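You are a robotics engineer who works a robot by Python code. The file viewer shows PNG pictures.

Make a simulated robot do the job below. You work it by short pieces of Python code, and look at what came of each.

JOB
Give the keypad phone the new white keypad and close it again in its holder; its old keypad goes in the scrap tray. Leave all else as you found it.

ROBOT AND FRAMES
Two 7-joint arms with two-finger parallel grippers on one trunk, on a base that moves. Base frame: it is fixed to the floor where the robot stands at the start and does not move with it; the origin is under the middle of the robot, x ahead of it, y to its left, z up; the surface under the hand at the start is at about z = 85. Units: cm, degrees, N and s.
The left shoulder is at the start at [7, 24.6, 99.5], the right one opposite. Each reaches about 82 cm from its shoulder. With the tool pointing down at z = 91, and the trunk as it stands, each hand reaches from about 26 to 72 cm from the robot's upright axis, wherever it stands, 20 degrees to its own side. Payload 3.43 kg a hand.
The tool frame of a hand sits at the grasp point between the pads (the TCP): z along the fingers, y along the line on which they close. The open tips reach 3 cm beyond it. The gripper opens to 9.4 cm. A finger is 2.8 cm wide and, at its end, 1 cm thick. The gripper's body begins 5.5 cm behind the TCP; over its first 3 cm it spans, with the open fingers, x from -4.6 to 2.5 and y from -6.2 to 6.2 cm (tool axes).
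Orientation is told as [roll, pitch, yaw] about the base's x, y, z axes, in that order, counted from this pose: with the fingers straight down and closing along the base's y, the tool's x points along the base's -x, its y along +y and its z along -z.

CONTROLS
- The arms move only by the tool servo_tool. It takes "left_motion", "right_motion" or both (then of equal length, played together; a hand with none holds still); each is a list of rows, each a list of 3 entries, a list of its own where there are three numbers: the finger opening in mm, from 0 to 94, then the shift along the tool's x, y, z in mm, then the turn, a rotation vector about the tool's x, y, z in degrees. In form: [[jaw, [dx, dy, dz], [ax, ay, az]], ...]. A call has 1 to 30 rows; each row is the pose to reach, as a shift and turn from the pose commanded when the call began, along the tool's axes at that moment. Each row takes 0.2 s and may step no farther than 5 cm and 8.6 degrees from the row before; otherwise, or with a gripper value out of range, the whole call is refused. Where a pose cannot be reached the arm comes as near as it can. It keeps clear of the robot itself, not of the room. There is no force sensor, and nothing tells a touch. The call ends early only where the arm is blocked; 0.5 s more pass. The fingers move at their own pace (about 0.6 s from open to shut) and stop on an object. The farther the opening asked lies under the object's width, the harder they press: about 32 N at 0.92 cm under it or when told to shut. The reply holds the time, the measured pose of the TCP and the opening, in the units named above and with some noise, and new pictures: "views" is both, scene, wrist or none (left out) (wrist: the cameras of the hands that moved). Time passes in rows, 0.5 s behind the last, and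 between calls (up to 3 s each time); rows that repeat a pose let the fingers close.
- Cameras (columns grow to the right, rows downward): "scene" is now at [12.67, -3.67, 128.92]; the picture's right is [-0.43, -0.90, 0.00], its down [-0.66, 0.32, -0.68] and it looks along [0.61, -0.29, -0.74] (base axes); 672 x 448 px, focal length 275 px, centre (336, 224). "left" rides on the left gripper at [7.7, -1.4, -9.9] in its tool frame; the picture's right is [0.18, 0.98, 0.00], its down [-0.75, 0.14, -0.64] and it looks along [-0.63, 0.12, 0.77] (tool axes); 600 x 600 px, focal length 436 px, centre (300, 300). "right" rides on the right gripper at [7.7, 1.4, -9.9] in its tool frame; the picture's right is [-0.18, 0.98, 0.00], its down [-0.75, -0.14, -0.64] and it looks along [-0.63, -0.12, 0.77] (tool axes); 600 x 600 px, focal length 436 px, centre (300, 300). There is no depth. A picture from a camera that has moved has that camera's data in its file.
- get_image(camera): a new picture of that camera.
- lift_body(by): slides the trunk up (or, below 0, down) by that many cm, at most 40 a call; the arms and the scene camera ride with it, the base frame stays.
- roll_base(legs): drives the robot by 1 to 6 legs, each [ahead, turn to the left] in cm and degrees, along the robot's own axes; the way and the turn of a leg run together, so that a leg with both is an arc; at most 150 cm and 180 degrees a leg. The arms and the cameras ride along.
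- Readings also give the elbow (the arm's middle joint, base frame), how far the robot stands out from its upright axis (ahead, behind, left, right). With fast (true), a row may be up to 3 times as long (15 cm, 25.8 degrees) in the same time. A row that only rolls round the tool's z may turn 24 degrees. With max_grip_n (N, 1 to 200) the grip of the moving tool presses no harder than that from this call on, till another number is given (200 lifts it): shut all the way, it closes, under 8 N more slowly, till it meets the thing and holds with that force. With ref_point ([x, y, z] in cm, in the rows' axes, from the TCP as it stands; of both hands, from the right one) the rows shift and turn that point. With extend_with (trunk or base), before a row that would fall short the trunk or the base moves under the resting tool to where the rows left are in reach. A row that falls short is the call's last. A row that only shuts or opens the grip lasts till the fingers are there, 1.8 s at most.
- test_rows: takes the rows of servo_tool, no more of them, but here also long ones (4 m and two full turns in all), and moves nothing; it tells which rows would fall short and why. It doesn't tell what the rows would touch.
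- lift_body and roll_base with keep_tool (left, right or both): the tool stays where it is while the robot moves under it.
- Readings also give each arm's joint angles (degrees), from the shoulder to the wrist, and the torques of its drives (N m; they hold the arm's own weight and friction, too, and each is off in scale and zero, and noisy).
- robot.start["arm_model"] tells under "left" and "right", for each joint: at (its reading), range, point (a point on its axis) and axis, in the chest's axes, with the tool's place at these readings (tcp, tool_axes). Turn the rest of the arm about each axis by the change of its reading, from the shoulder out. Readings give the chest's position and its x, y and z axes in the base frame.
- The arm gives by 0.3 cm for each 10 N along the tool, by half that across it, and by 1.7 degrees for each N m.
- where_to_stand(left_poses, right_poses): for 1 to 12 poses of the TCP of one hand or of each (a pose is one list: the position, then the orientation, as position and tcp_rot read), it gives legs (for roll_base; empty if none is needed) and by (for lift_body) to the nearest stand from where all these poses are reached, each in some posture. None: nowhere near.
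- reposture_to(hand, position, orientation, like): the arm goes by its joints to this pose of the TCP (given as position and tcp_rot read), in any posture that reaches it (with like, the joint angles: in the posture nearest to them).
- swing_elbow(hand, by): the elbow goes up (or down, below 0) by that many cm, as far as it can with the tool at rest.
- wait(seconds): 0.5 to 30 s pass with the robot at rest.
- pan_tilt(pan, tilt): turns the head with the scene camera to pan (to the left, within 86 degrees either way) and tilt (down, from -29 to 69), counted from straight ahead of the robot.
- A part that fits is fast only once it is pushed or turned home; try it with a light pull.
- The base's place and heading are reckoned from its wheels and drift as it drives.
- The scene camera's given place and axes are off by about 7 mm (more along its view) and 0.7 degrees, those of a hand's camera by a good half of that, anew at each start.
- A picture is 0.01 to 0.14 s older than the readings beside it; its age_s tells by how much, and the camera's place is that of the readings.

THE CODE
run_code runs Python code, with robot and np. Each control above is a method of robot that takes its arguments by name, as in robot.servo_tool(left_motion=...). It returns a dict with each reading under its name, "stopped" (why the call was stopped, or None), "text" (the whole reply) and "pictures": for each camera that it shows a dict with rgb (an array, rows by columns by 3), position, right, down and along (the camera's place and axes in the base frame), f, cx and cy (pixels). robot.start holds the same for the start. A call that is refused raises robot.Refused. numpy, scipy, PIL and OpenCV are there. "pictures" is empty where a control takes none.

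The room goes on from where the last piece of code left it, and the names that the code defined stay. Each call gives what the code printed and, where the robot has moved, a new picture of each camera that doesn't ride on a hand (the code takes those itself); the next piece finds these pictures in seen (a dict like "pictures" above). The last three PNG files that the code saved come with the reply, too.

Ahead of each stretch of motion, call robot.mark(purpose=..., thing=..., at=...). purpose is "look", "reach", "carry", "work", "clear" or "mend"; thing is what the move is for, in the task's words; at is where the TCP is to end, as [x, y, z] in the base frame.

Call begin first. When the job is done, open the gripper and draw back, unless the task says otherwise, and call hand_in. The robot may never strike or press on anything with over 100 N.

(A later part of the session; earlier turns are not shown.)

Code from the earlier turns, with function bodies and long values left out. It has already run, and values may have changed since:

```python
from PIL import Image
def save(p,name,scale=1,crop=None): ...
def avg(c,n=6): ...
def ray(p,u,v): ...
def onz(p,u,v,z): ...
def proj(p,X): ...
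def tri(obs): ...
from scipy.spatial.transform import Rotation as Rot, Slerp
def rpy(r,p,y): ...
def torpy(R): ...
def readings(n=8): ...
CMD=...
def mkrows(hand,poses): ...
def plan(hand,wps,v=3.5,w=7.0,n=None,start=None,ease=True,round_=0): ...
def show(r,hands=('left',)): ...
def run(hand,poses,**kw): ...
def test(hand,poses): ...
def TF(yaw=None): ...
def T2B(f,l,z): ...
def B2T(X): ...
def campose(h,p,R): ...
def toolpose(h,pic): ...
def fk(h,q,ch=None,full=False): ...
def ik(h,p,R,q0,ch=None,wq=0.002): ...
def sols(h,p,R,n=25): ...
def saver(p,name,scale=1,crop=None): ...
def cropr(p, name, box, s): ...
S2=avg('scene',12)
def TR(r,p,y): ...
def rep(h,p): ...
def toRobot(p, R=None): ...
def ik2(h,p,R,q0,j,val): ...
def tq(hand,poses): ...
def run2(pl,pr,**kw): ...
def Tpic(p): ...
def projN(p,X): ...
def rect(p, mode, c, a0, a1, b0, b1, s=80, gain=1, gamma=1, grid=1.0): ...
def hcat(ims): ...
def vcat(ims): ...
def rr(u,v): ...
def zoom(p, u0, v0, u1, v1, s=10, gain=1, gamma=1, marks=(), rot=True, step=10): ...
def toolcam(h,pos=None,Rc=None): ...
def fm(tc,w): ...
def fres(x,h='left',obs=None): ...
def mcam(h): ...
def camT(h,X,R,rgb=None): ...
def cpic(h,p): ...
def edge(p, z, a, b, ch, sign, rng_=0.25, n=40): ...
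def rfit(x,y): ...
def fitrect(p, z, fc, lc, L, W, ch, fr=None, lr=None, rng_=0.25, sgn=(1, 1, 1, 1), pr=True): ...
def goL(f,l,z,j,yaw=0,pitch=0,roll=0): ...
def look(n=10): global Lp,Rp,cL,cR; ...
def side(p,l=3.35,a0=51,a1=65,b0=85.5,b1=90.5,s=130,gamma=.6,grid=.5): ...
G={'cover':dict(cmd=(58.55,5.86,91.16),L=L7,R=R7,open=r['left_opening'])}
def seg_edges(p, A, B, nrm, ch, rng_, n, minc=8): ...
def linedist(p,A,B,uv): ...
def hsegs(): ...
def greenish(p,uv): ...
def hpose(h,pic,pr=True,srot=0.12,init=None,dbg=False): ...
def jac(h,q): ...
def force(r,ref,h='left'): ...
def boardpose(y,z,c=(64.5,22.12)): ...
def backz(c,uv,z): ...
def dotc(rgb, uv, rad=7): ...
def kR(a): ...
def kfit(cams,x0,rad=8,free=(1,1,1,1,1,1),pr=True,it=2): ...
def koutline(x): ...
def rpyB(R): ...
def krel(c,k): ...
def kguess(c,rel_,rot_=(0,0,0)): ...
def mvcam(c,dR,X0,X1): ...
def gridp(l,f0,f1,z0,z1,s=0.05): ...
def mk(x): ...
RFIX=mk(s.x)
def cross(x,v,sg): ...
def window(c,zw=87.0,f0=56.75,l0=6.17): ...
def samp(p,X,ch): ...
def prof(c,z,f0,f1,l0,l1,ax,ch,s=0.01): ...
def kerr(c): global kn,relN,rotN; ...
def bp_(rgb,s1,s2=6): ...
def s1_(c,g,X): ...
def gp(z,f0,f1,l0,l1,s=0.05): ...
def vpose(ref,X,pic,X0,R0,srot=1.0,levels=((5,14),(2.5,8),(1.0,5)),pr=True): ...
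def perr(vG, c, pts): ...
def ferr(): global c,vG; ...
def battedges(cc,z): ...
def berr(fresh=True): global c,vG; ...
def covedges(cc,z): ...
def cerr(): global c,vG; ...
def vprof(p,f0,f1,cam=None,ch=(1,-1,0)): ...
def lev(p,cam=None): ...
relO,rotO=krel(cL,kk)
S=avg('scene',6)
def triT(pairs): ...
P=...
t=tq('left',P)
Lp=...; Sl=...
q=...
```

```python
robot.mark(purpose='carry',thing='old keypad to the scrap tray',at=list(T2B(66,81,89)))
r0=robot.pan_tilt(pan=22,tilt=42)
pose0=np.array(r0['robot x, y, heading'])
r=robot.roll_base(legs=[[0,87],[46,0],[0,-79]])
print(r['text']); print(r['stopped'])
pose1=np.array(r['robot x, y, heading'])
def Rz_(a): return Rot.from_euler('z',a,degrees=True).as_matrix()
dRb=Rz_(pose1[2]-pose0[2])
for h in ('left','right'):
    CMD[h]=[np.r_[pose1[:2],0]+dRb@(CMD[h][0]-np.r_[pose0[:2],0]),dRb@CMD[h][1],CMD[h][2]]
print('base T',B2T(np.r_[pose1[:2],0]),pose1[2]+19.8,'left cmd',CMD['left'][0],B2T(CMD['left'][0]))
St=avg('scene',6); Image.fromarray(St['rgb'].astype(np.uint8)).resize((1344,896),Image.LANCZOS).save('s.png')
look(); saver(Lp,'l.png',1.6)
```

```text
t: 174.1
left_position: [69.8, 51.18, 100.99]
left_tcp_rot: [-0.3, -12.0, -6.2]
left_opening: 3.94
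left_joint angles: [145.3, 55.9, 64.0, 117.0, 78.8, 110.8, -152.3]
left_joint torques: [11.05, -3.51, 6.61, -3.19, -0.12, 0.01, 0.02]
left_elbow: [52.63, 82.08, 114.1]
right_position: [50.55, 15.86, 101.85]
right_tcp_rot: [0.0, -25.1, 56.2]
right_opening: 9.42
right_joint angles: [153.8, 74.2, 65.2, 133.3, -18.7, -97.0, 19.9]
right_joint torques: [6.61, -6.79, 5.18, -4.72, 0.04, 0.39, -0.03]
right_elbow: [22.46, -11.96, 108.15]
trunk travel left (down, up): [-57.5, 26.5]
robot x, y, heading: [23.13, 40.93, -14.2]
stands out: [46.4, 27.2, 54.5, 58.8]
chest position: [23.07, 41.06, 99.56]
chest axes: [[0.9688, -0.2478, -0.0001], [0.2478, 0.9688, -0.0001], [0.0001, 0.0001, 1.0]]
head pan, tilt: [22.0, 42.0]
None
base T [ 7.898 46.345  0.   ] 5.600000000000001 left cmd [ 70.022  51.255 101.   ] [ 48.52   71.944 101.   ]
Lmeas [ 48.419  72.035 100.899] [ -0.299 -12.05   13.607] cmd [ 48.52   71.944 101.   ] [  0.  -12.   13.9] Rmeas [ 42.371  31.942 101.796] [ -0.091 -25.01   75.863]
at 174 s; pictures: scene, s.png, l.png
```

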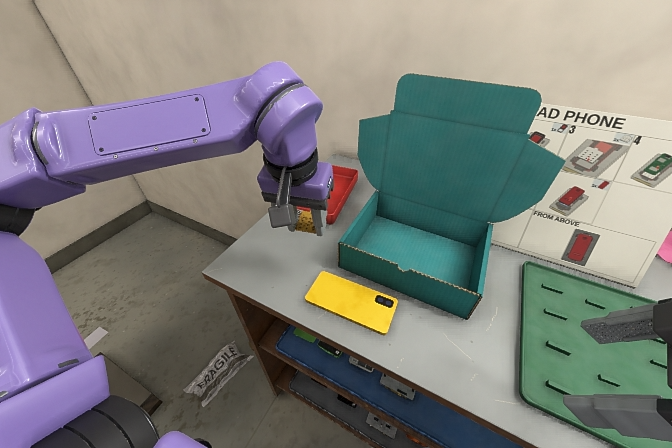

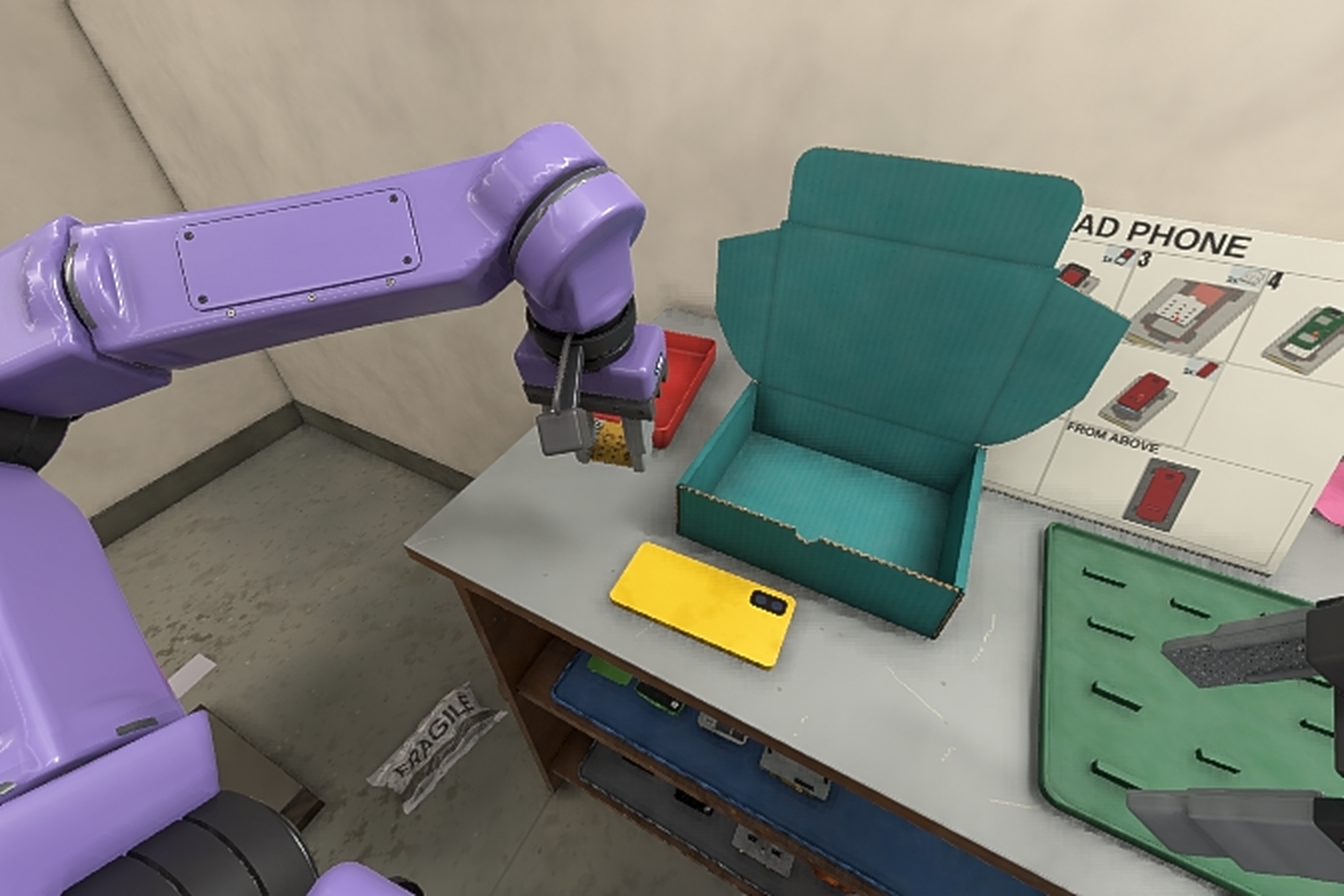

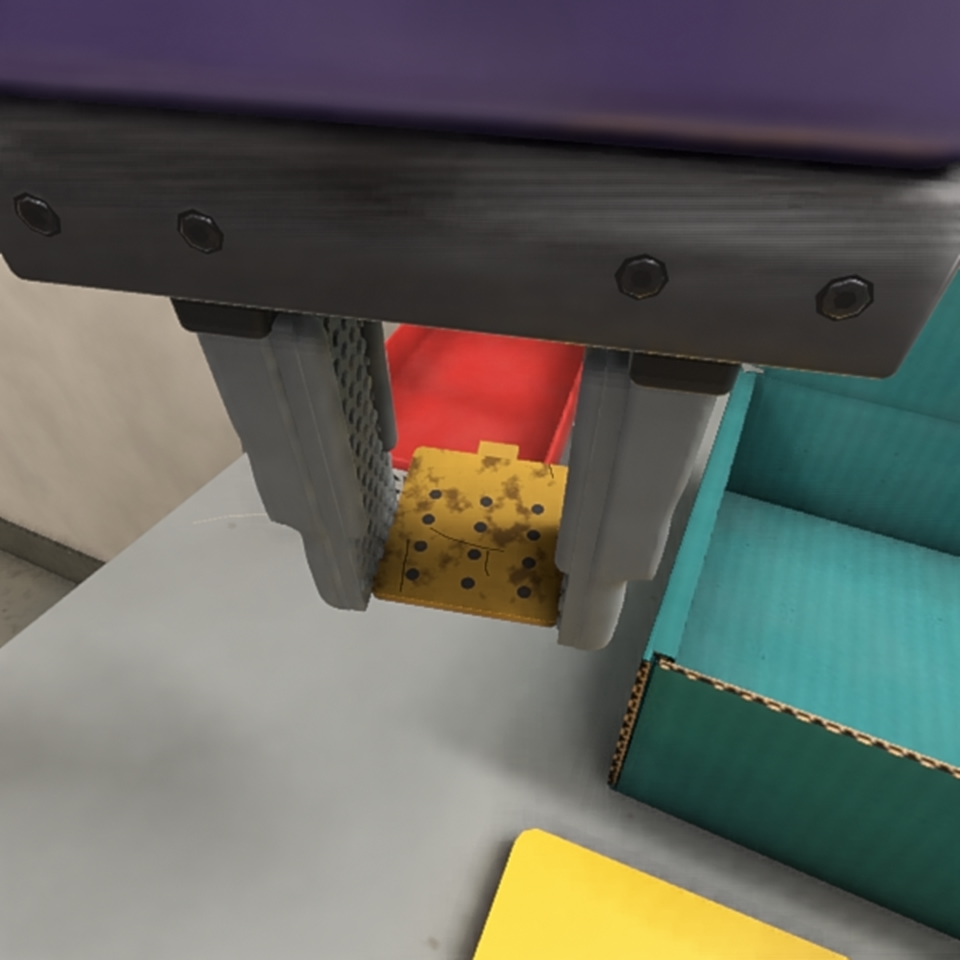

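```python
def Tcam(p): return dict(position=B2T(p['position']),right=B2T(p['right']),down=B2T(p['down']),along=B2T(p['along']),f=p['f'],cx=p['cx'],cy=p['cy'],rgb=p['rgb'])
hcat([rect(Tcam(St),'top',87.5,60,98,50,90,12,grid=5),rect(cL,'top',87.5,60,98,50,90,12,grid=5),rect(Tcam(Sl),'top',87.5,60,98,50,90,12,grid=5)]).save('a.png')
print('flap tip',triT([(St,359.5,120),(S,92,103)]).round(1),'lid top left',triT([(St,401,75),(S,97,60)]).round(1))
print('box corner',triT([(St,339,243),(Sl,450,178)]).round(1), B2T(onz(St,339,243,92.3)).round(1))
for uv in [(357,171),(333,222),(333,166)]: print('tray rim',B2T(onz(St,*uv,87.5)).round(1))
print('bench corner',B2T(onz(St,203,272,85)).round(1))
```

```text
flap tip [ 73.8  73.2 107.4] lid top left [ 74.2  65.8 116.7]
box corner [53.3 67.4 92.1] [53.1 67.3 92.3]
tray rim [85.7 78.  87.5]
tray rim [62.6 73.7 87.5]
tray rim [85.  85.6 87.5]
bench corner [39.3 91.3 85. ]
at 174 s; pictures: a.png
```

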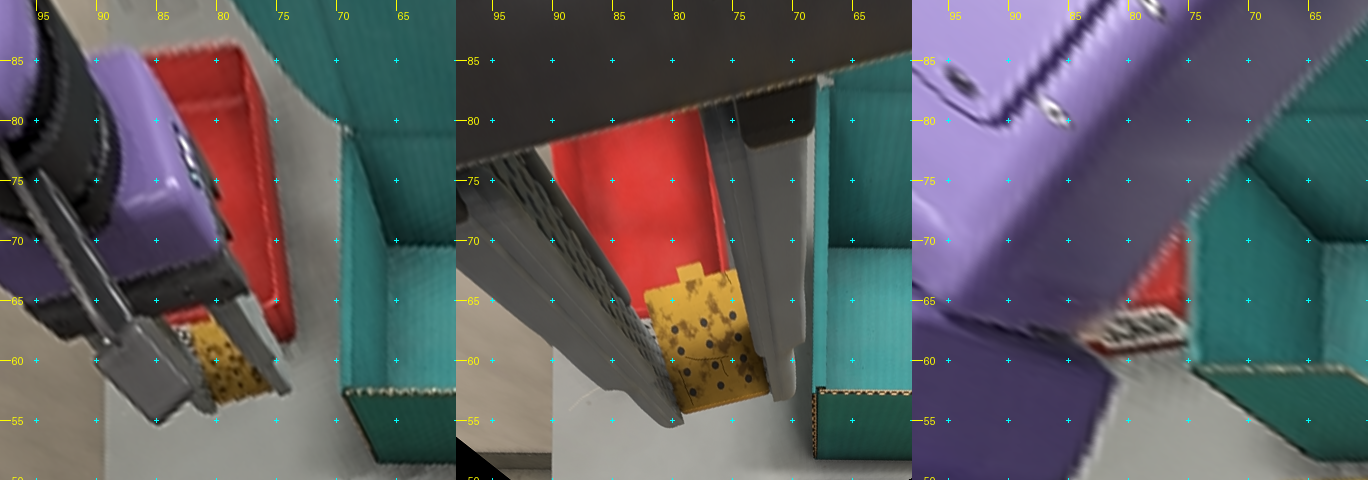

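```python
robot.mark(purpose='carry',thing='old keypad into the scrap tray',at=list(T2B(67.5,81,88.6)))
for pit,yw in ((0,18),(-4,18),(-8,18),(-4,25)):
    P=plan('left',[goL(58,78,99,0,yaw=16,pitch=-9),goL(67,81,95,0,yaw=yw,pitch=pit),goL(67.5,81,88.3,0,yaw=yw,pitch=pit)],v=3.2,w=5,round_=0.6)
    print(pit,yw,len(P),tq('left',P))
```

```text
0 18 11 left hand would fall short: row 7, 8, 9, 10, 11 (row 7: joint 7 at its end (1 is at the shoulder); short by 1.7 cm and 2.0 degrees; another posture of the arm reaches the last pose; with extend_with the robot looks for a
-4 18 11 left hand would fall short: row 8, 9, 10 (row 8: joint 7 at its end (1 is at the shoulder); short by 2.9 cm and 2.0 degrees; another posture of the arm reaches the last pose; with extend_with the robot looks for a place 
-8 18 11 every row is in reach
-4 25 11 every row is in reach
at 174 s; pictures: scene
```

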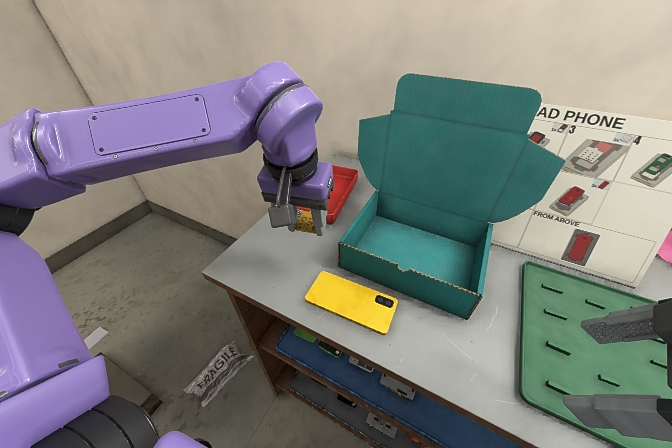

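```python
P=plan('left',[goL(58,78,99.5,0,yaw=21,pitch=-9),goL(66.8,81,95.5,0,yaw=28,pitch=-4),goL(67.3,81,93.5,0,yaw=28,pitch=-4)],v=3.2,w=5,round_=0.6)
t=tq('left',P); print(len(P),t)
if t.startswith('every'):
    r=run('left',P); REF_Y=[r]
look(); saver(Lp,'l.png',1.6)
St2=avg('scene',6); Image.fromarray(St2['rgb'].astype(np.uint8)).crop((220,60,460,260)).resize((1200,1000),Image.LANCZOS).save('s.png')
hcat([rect(cL,'top',88.3,70,92,58,80,28,grid=2),rect(cL,'top',85.2,70,92,58,80,28,grid=2)]).save('a.png')
```

```text
9 every row is in reach
t 176.4 stopped None
left [90.76, 53.37, 93.19] [-0.4, -4.3, 7.9] open 3.94 cmd [90.759 53.414 93.5  ] [ 0.  -4.   8.2] 0.0
  q [121.1, 34.4, 57.8, 64.9, 82.9, 104.3, -167.4] tq [17.99, -2.61, 6.61, -3.13, 0.16, 0.13, 0.04] elb [61.37, 71.37, 111.2]
["left joints allow a turn about the tool's z of: [0.0, -340.0]"]
Lmeas [67.168 80.928 93.366] [-0.414 -4.233 27.633] cmd [67.3 81.  93.5] [ 0. -4. 28.] Rmeas [ 42.392  31.954 101.796] [ -0.099 -25.007  75.91 ]
at 176 s; pictures: scene, l.png, s.png, a.png
```

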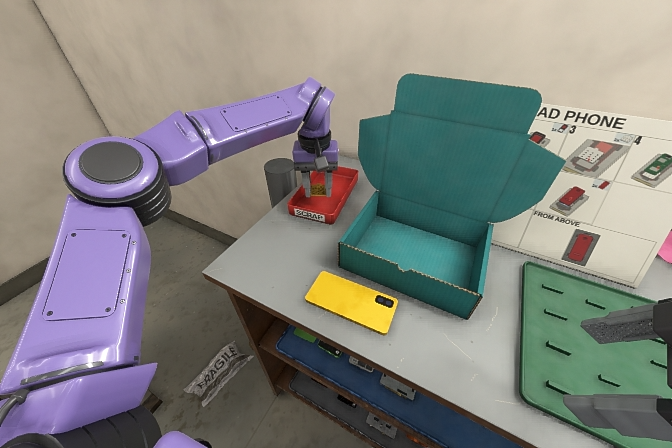

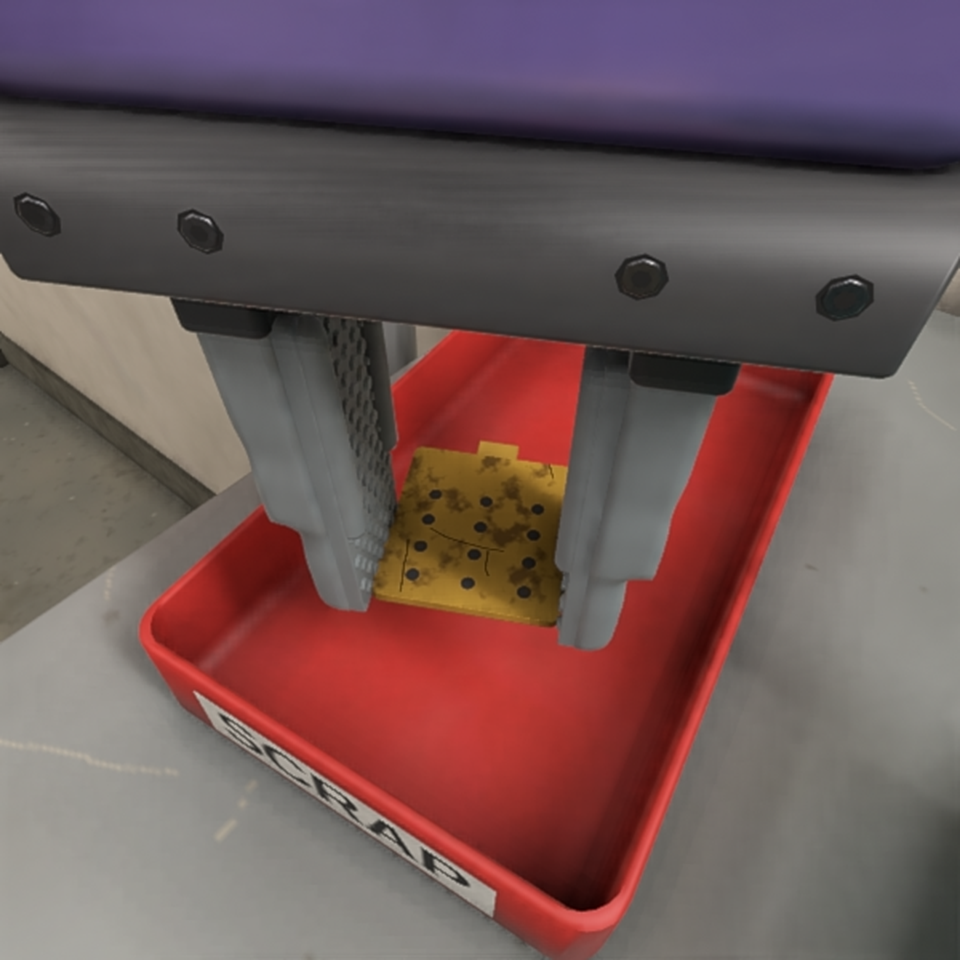

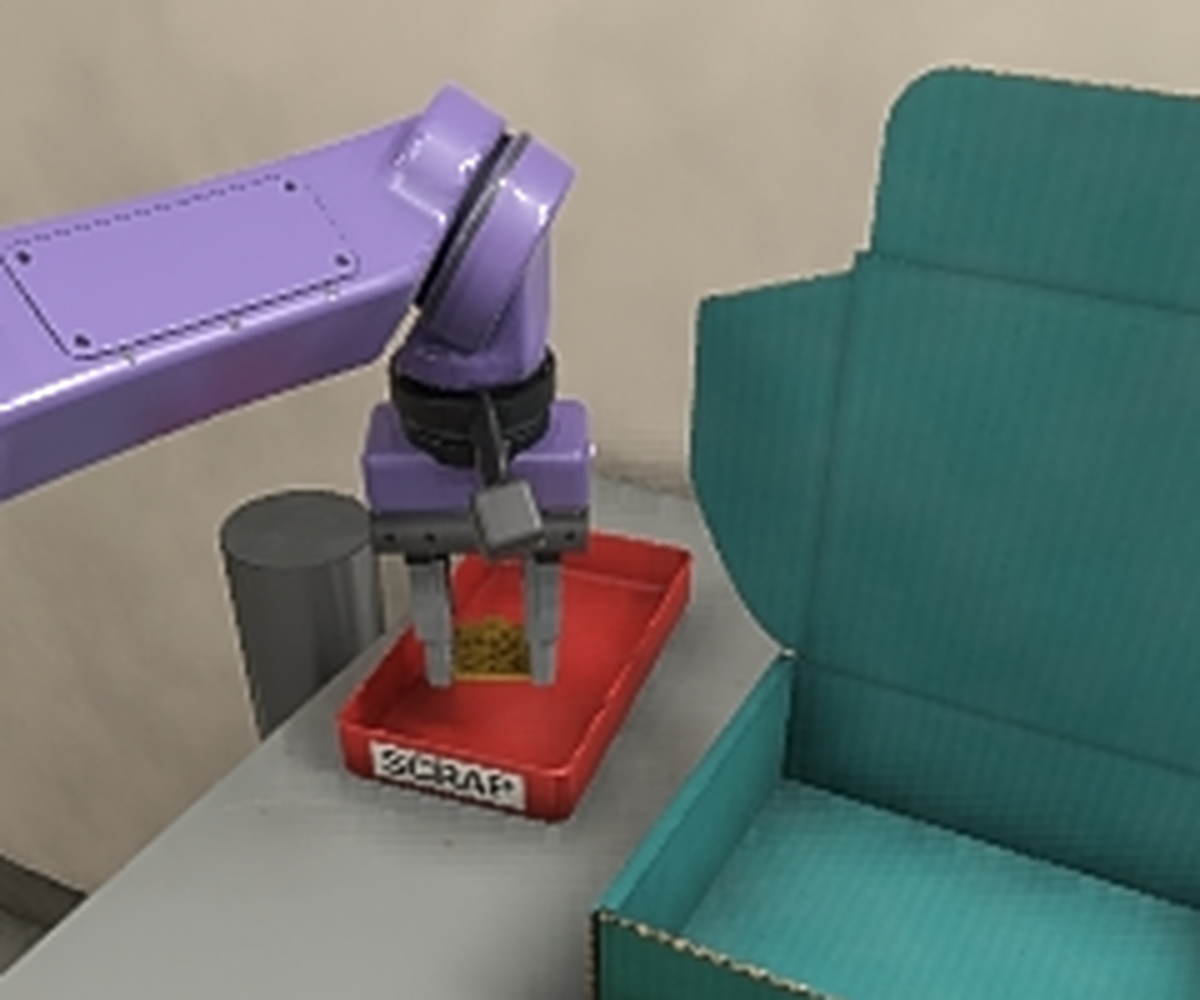

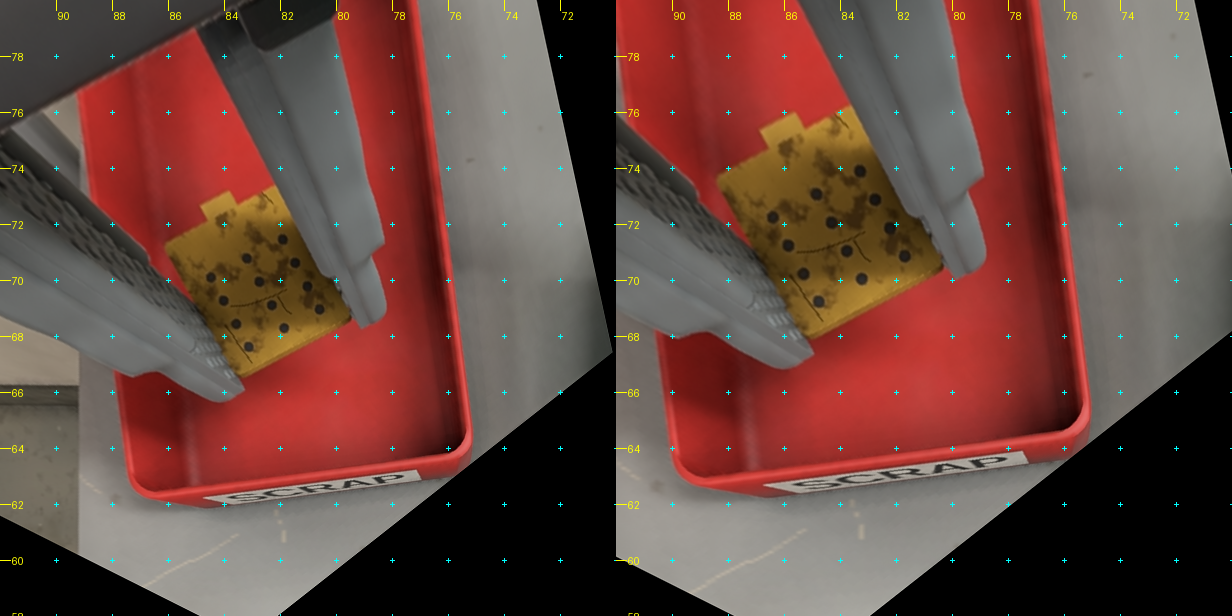

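```python
P=plan('left',[goL(67.8,81.5,89.6,0,yaw=28,pitch=-3)],v=1.4)
P+=plan('left',[goL(67.8,81.5,88.9,0,yaw=28,pitch=-3)],v=0.3,n=3,start=list(P[-1]))
t=tq('left',P); print(len(P),t)
if t.startswith('every'):
    r=run('left',P); force(r,REF_Y)
look(); saver(Lp,'l.png',1.6)
kk=kfit([cL],kguess(cL,relO,rotO),rad=6,it=3); krel(cL,kk)
St3=avg('scene',6); Image.fromarray(St3['rgb'].astype(np.uint8)).crop((260,140,380,240)).resize((1200,1000),Image.LANCZOS).save('s.png')
```

```text
8 every row is in reach
t 178.2 stopped None
left [91.21, 53.64, 88.84] [-0.3, -3.0, 7.9] open 3.94 cmd [91.399 53.715 88.9  ] [ 0.  -3.   8.2] 0.0
  q [116.3, 35.1, 58.0, 65.1, 83.4, 99.8, -165.5] tq [18.58, -1.48, 7.1, -2.37, 0.07, -0.01, 0.11] elb [61.92, 71.81, 109.17]
["left joints allow a turn about the tool's z of: [0.0, -340.0]"]
force by the arm (f,l,z) [-8.6  1.1  3.2]
Lmeas [67.712 81.43  88.957] [-0.333 -2.988 27.716] cmd [67.8 81.5 88.9] [-0. -3. 28.] Rmeas [ 42.4    31.959 101.794] [ -0.077 -25.006  75.9  ]
keypad [68.744 81.959 86.391 -0.111 -2.681 27.742] n 12 rms 0.072
in grip [-1.025  0.004  2.623] [0.22 0.31 0.03]
at 178 s; pictures: scene, l.png, s.png
```

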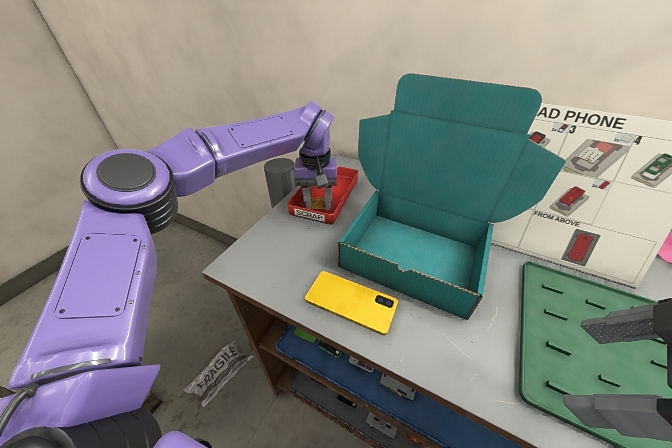

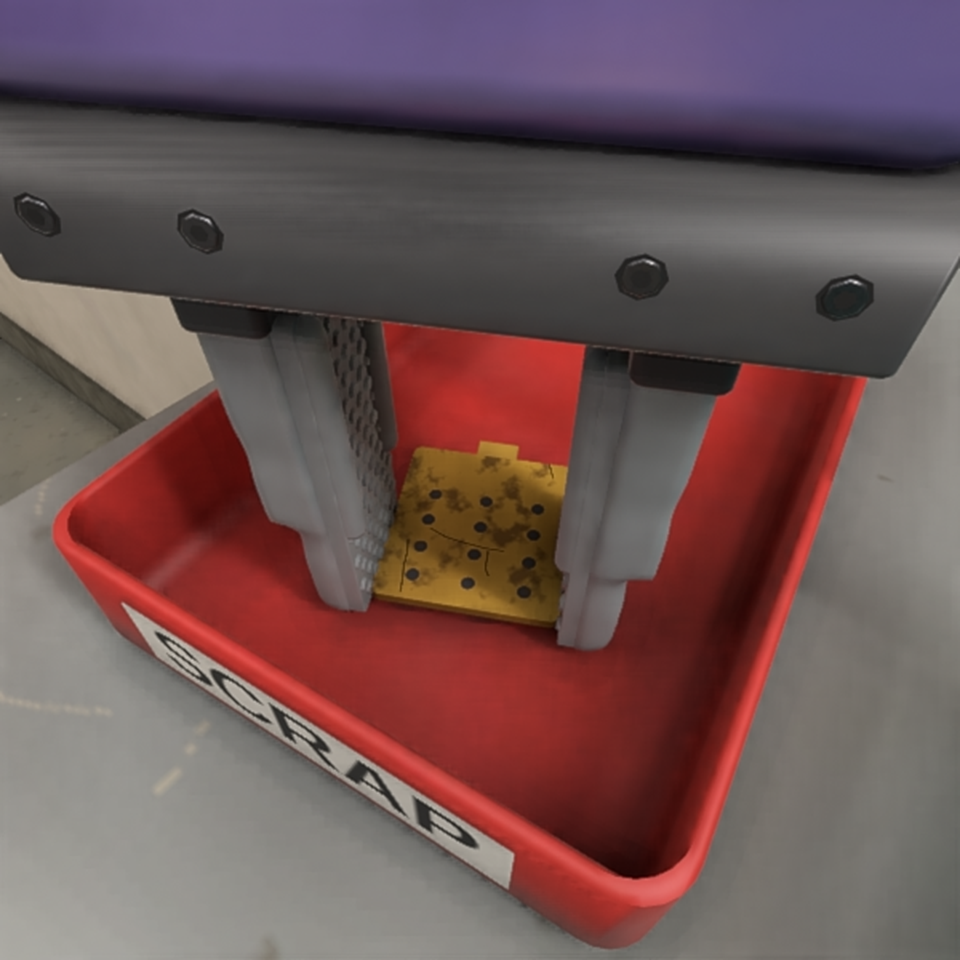

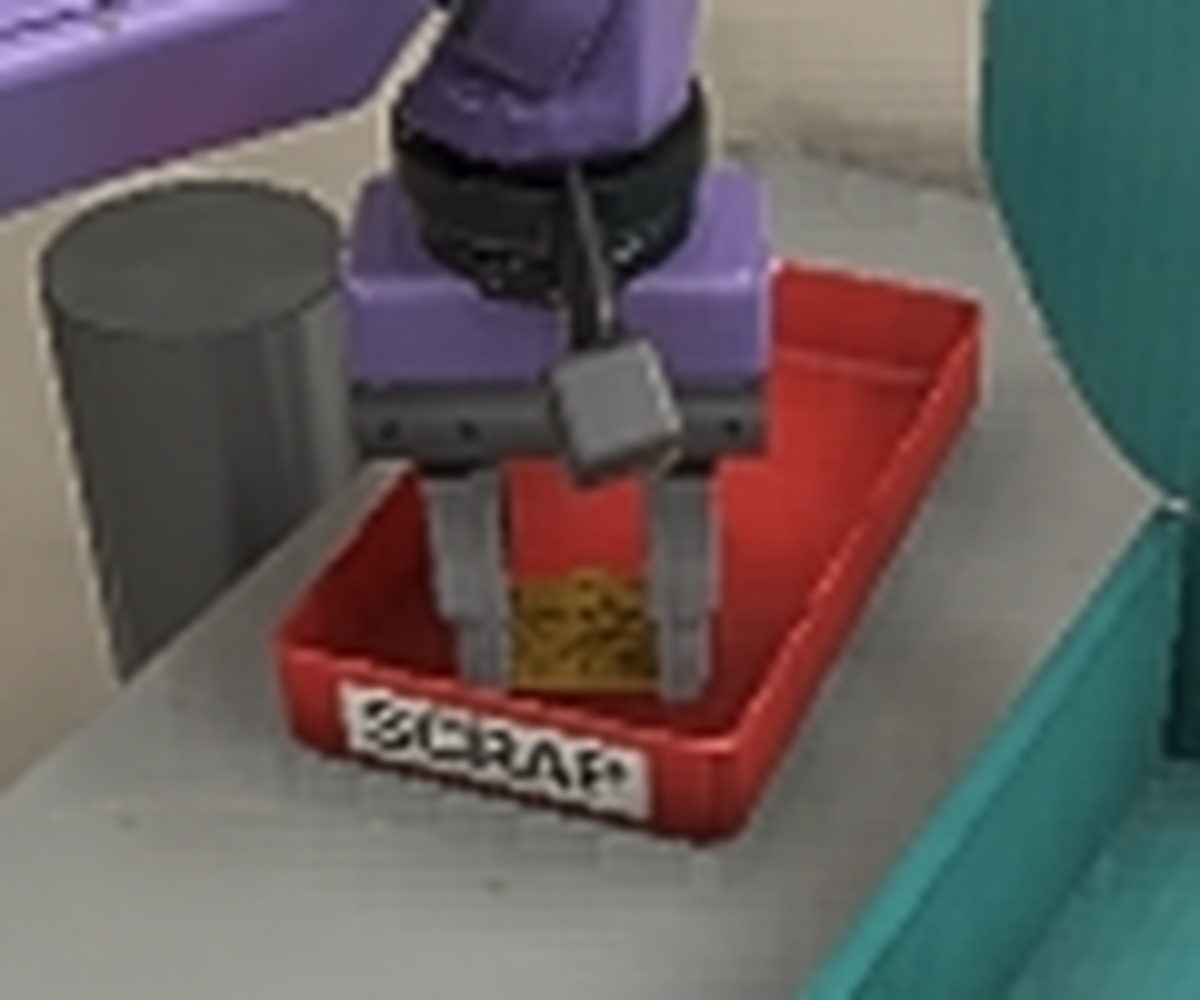

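```python
REF_Y=[r]
P=plan('left',[goL(67.8,81.5,88.35,0,yaw=28,pitch=-3)],v=0.25,n=3)
r=run('left',P); force(r,REF_Y)
look(); kk=kfit([cL],kguess(cL,relO,rotO),rad=6,it=3); krel(cL,kk)
robot.mark(purpose='clear',thing='old keypad in the scrap tray',at=list(T2B(50,76,102)))
r=run('left',[goL(67.8,81.5,88.35,54,yaw=28,pitch=-3)])
look(); saver(Lp,'l.png',1.6)
try:
    kk=kfit([cL],kguess(cL,relO+np.array([0,0,0.1]),(0,2,0)),rad=6,it=3); krel(cL,kk)
except Exception as e: print(e)
```

```text
t 179.4 stopped None
left [91.22, 53.54, 88.49] [-0.1, -3.2, 7.8] open 3.94 cmd [91.399 53.715 88.35 ] [ 0.  -3.   8.2] 0.0
  q [116.0, 35.2, 58.0, 65.3, 83.3, 99.3, -165.1] tq [15.27, -2.27, 5.45, -1.73, 0.44, 0.26, 0.08] elb [62.14, 71.35, 109.07]
["left joints allow a turn about the tool's z of: [0.0, -340.0]"]
force by the arm (f,l,z) [ 4.2 -1.3 -7. ]
Lmeas [67.777 81.34  88.538] [-0.2   -3.046 27.635] cmd [67.8  81.5  88.35] [-0. -3. 28.] Rmeas [ 42.349  31.93  101.791] [ -0.108 -25.032  75.914]
keypad [68.807 81.872 85.978  0.007 -2.777 27.657] n 12 rms 0.069
in grip [-1.022  0.003  2.619] [0.21 0.27 0.02]
t 179.9 stopped None
left [91.19, 53.5, 88.49] [0.0, -3.2, 7.8] open 5.44 cmd [91.399 53.715 88.35 ] [ 0.  -3.   8.2] 54
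  q [116.0, 35.1, 58.0, 65.4, 83.2, 99.3, -165.0] tq [15.53, -2.34, 5.1, -1.84, 0.18, 0.23, 0.05] elb [61.87, 71.52, 109.02]
["left joints allow a turn about the tool's z of: [0.0, -340.0]"]
Lmeas [67.685 81.308 88.584] [-0.099 -3.068 27.594] cmd [67.8  81.5  88.35] [-0. -3. 28.] Rmeas [ 42.326  31.912 101.803] [ -0.116 -25.045  75.914]
need at least one array to concatenate
at 180 s; pictures: scene, l.png
```

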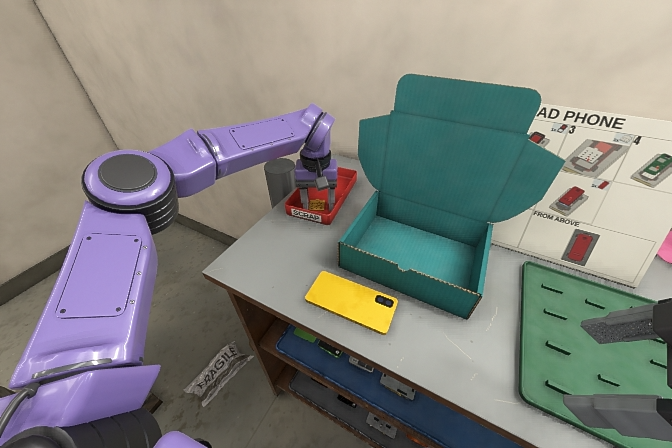

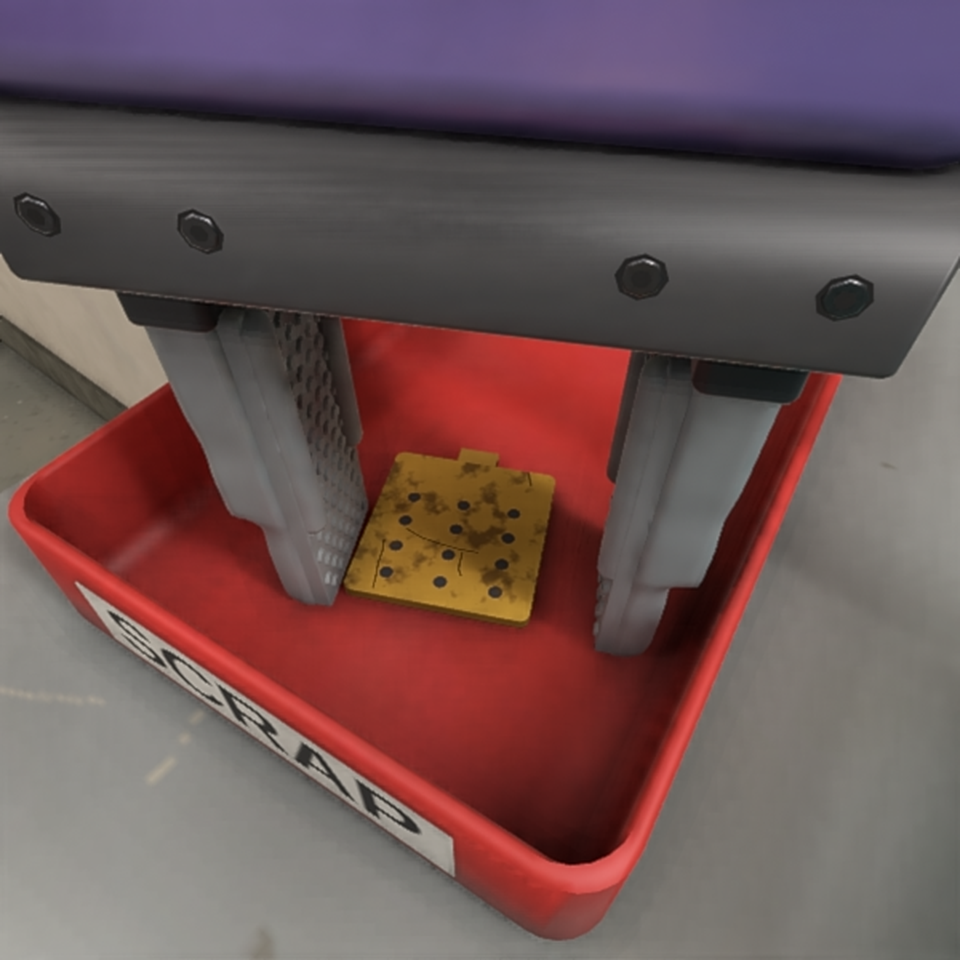

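```python
P=plan('left',[goL(67.75,81.45,89.6,54,yaw=28,pitch=-3)],v=0.7,n=2)
P+=plan('left',[goL(67.2,81.1,95.5,60,yaw=28,pitch=-4),goL(58,79.5,101,80,yaw=24,pitch=-9),goL(47,80,104,90,yaw=22,pitch=-14)],v=3.4,w=5,round_=0.6,start=list(P[-1]))
t=tq('left',P); print(len(P),t)
if t.startswith('every'):
    r=run('left',P)
look(); saver(Lp,'l.png',1.4); saver(Rp,'r.png',1.4)
St4=avg('scene',6); Image.fromarray(St4['rgb'].astype(np.uint8)).resize((1344,896),Image.LANCZOS).save('s.png')
```

```text
12 every row is in reach
t 183.0 stopped None
left [71.25, 59.34, 103.66] [-0.3, -14.0, 2.1] open 8.92 cmd [ 71.32  59.35 104.  ] [  0.  -14.    2.2] 90.0
  q [158.4, 65.2, 53.8, 115.9, 71.4, 120.2, -160.7] tq [8.64, -6.41, 6.69, -3.26, 0.0, -0.01, 0.07] elb [48.79, 86.1, 112.08]
["left joints allow a turn about the tool's z of: [10.0, -340.0]"]
Lmeas [ 46.931  80.107 103.639] [ -0.252 -13.986  21.829] cmd [ 47.  80. 104.] [ -0. -14.  22.] Rmeas [ 42.394  31.946 101.796] [ -0.071 -25.014  75.895]
at 183 s; pictures: scene, l.png, r.png, s.png
```

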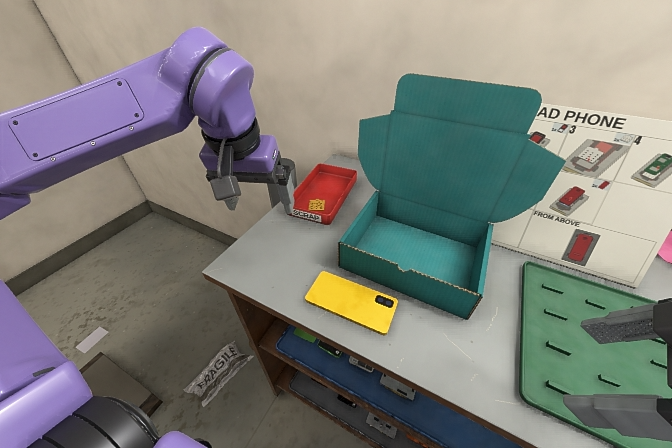

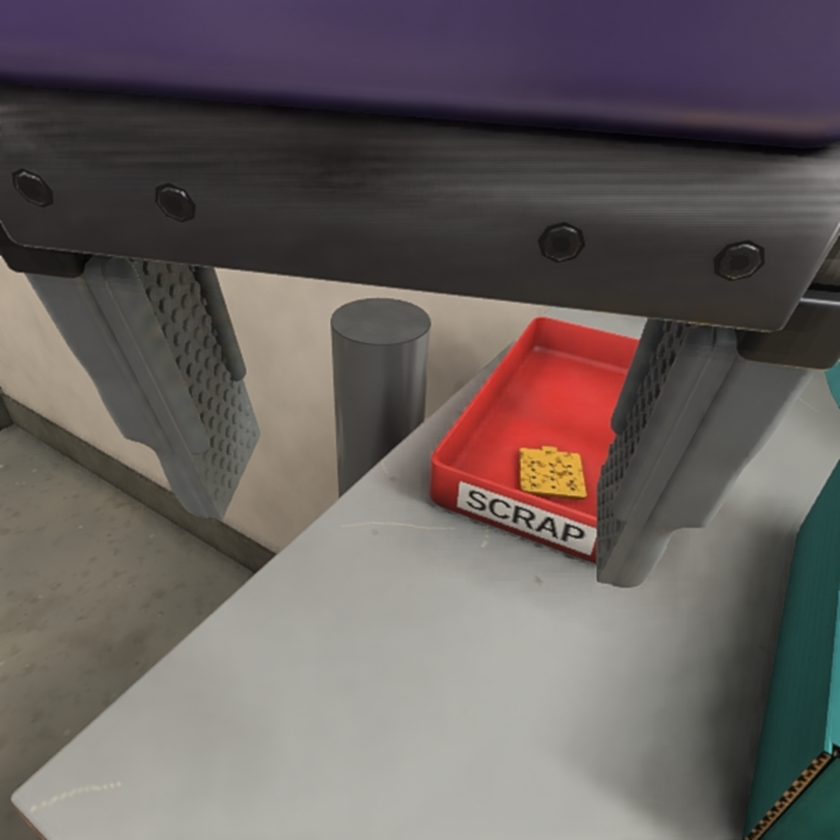

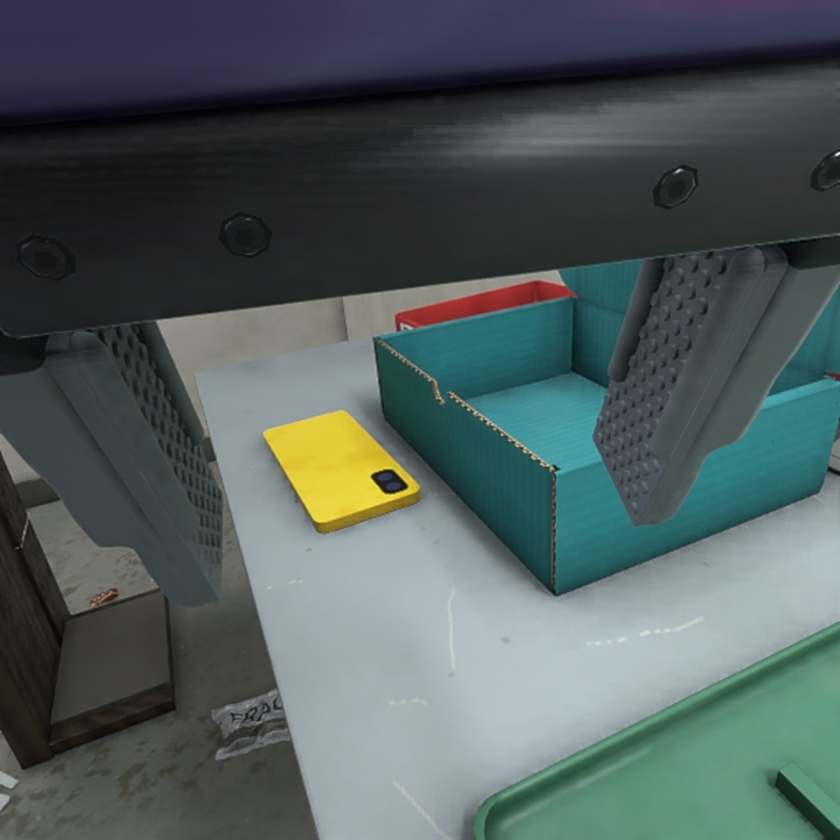

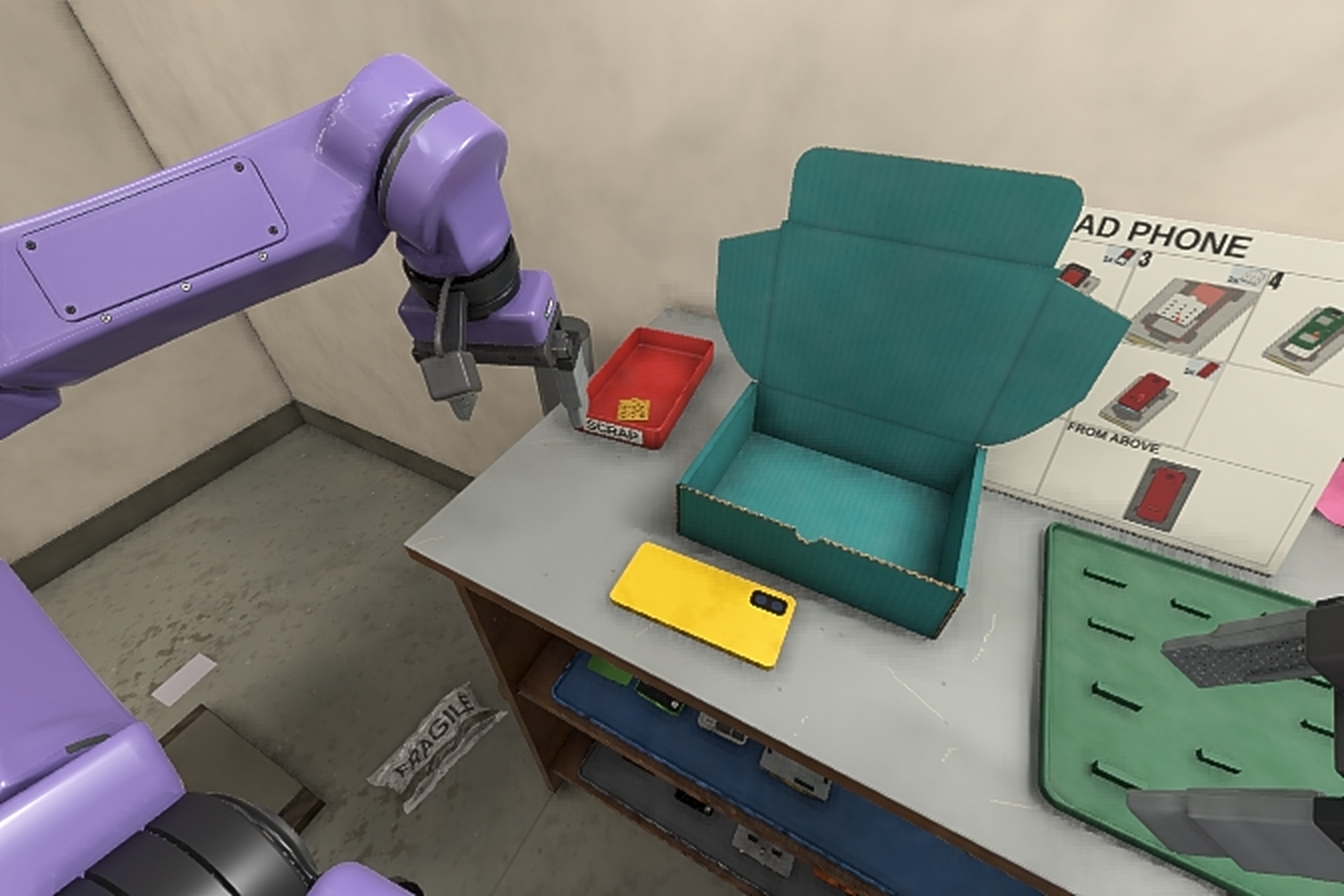

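Request:
hand_in()

```text
Handed in.
```

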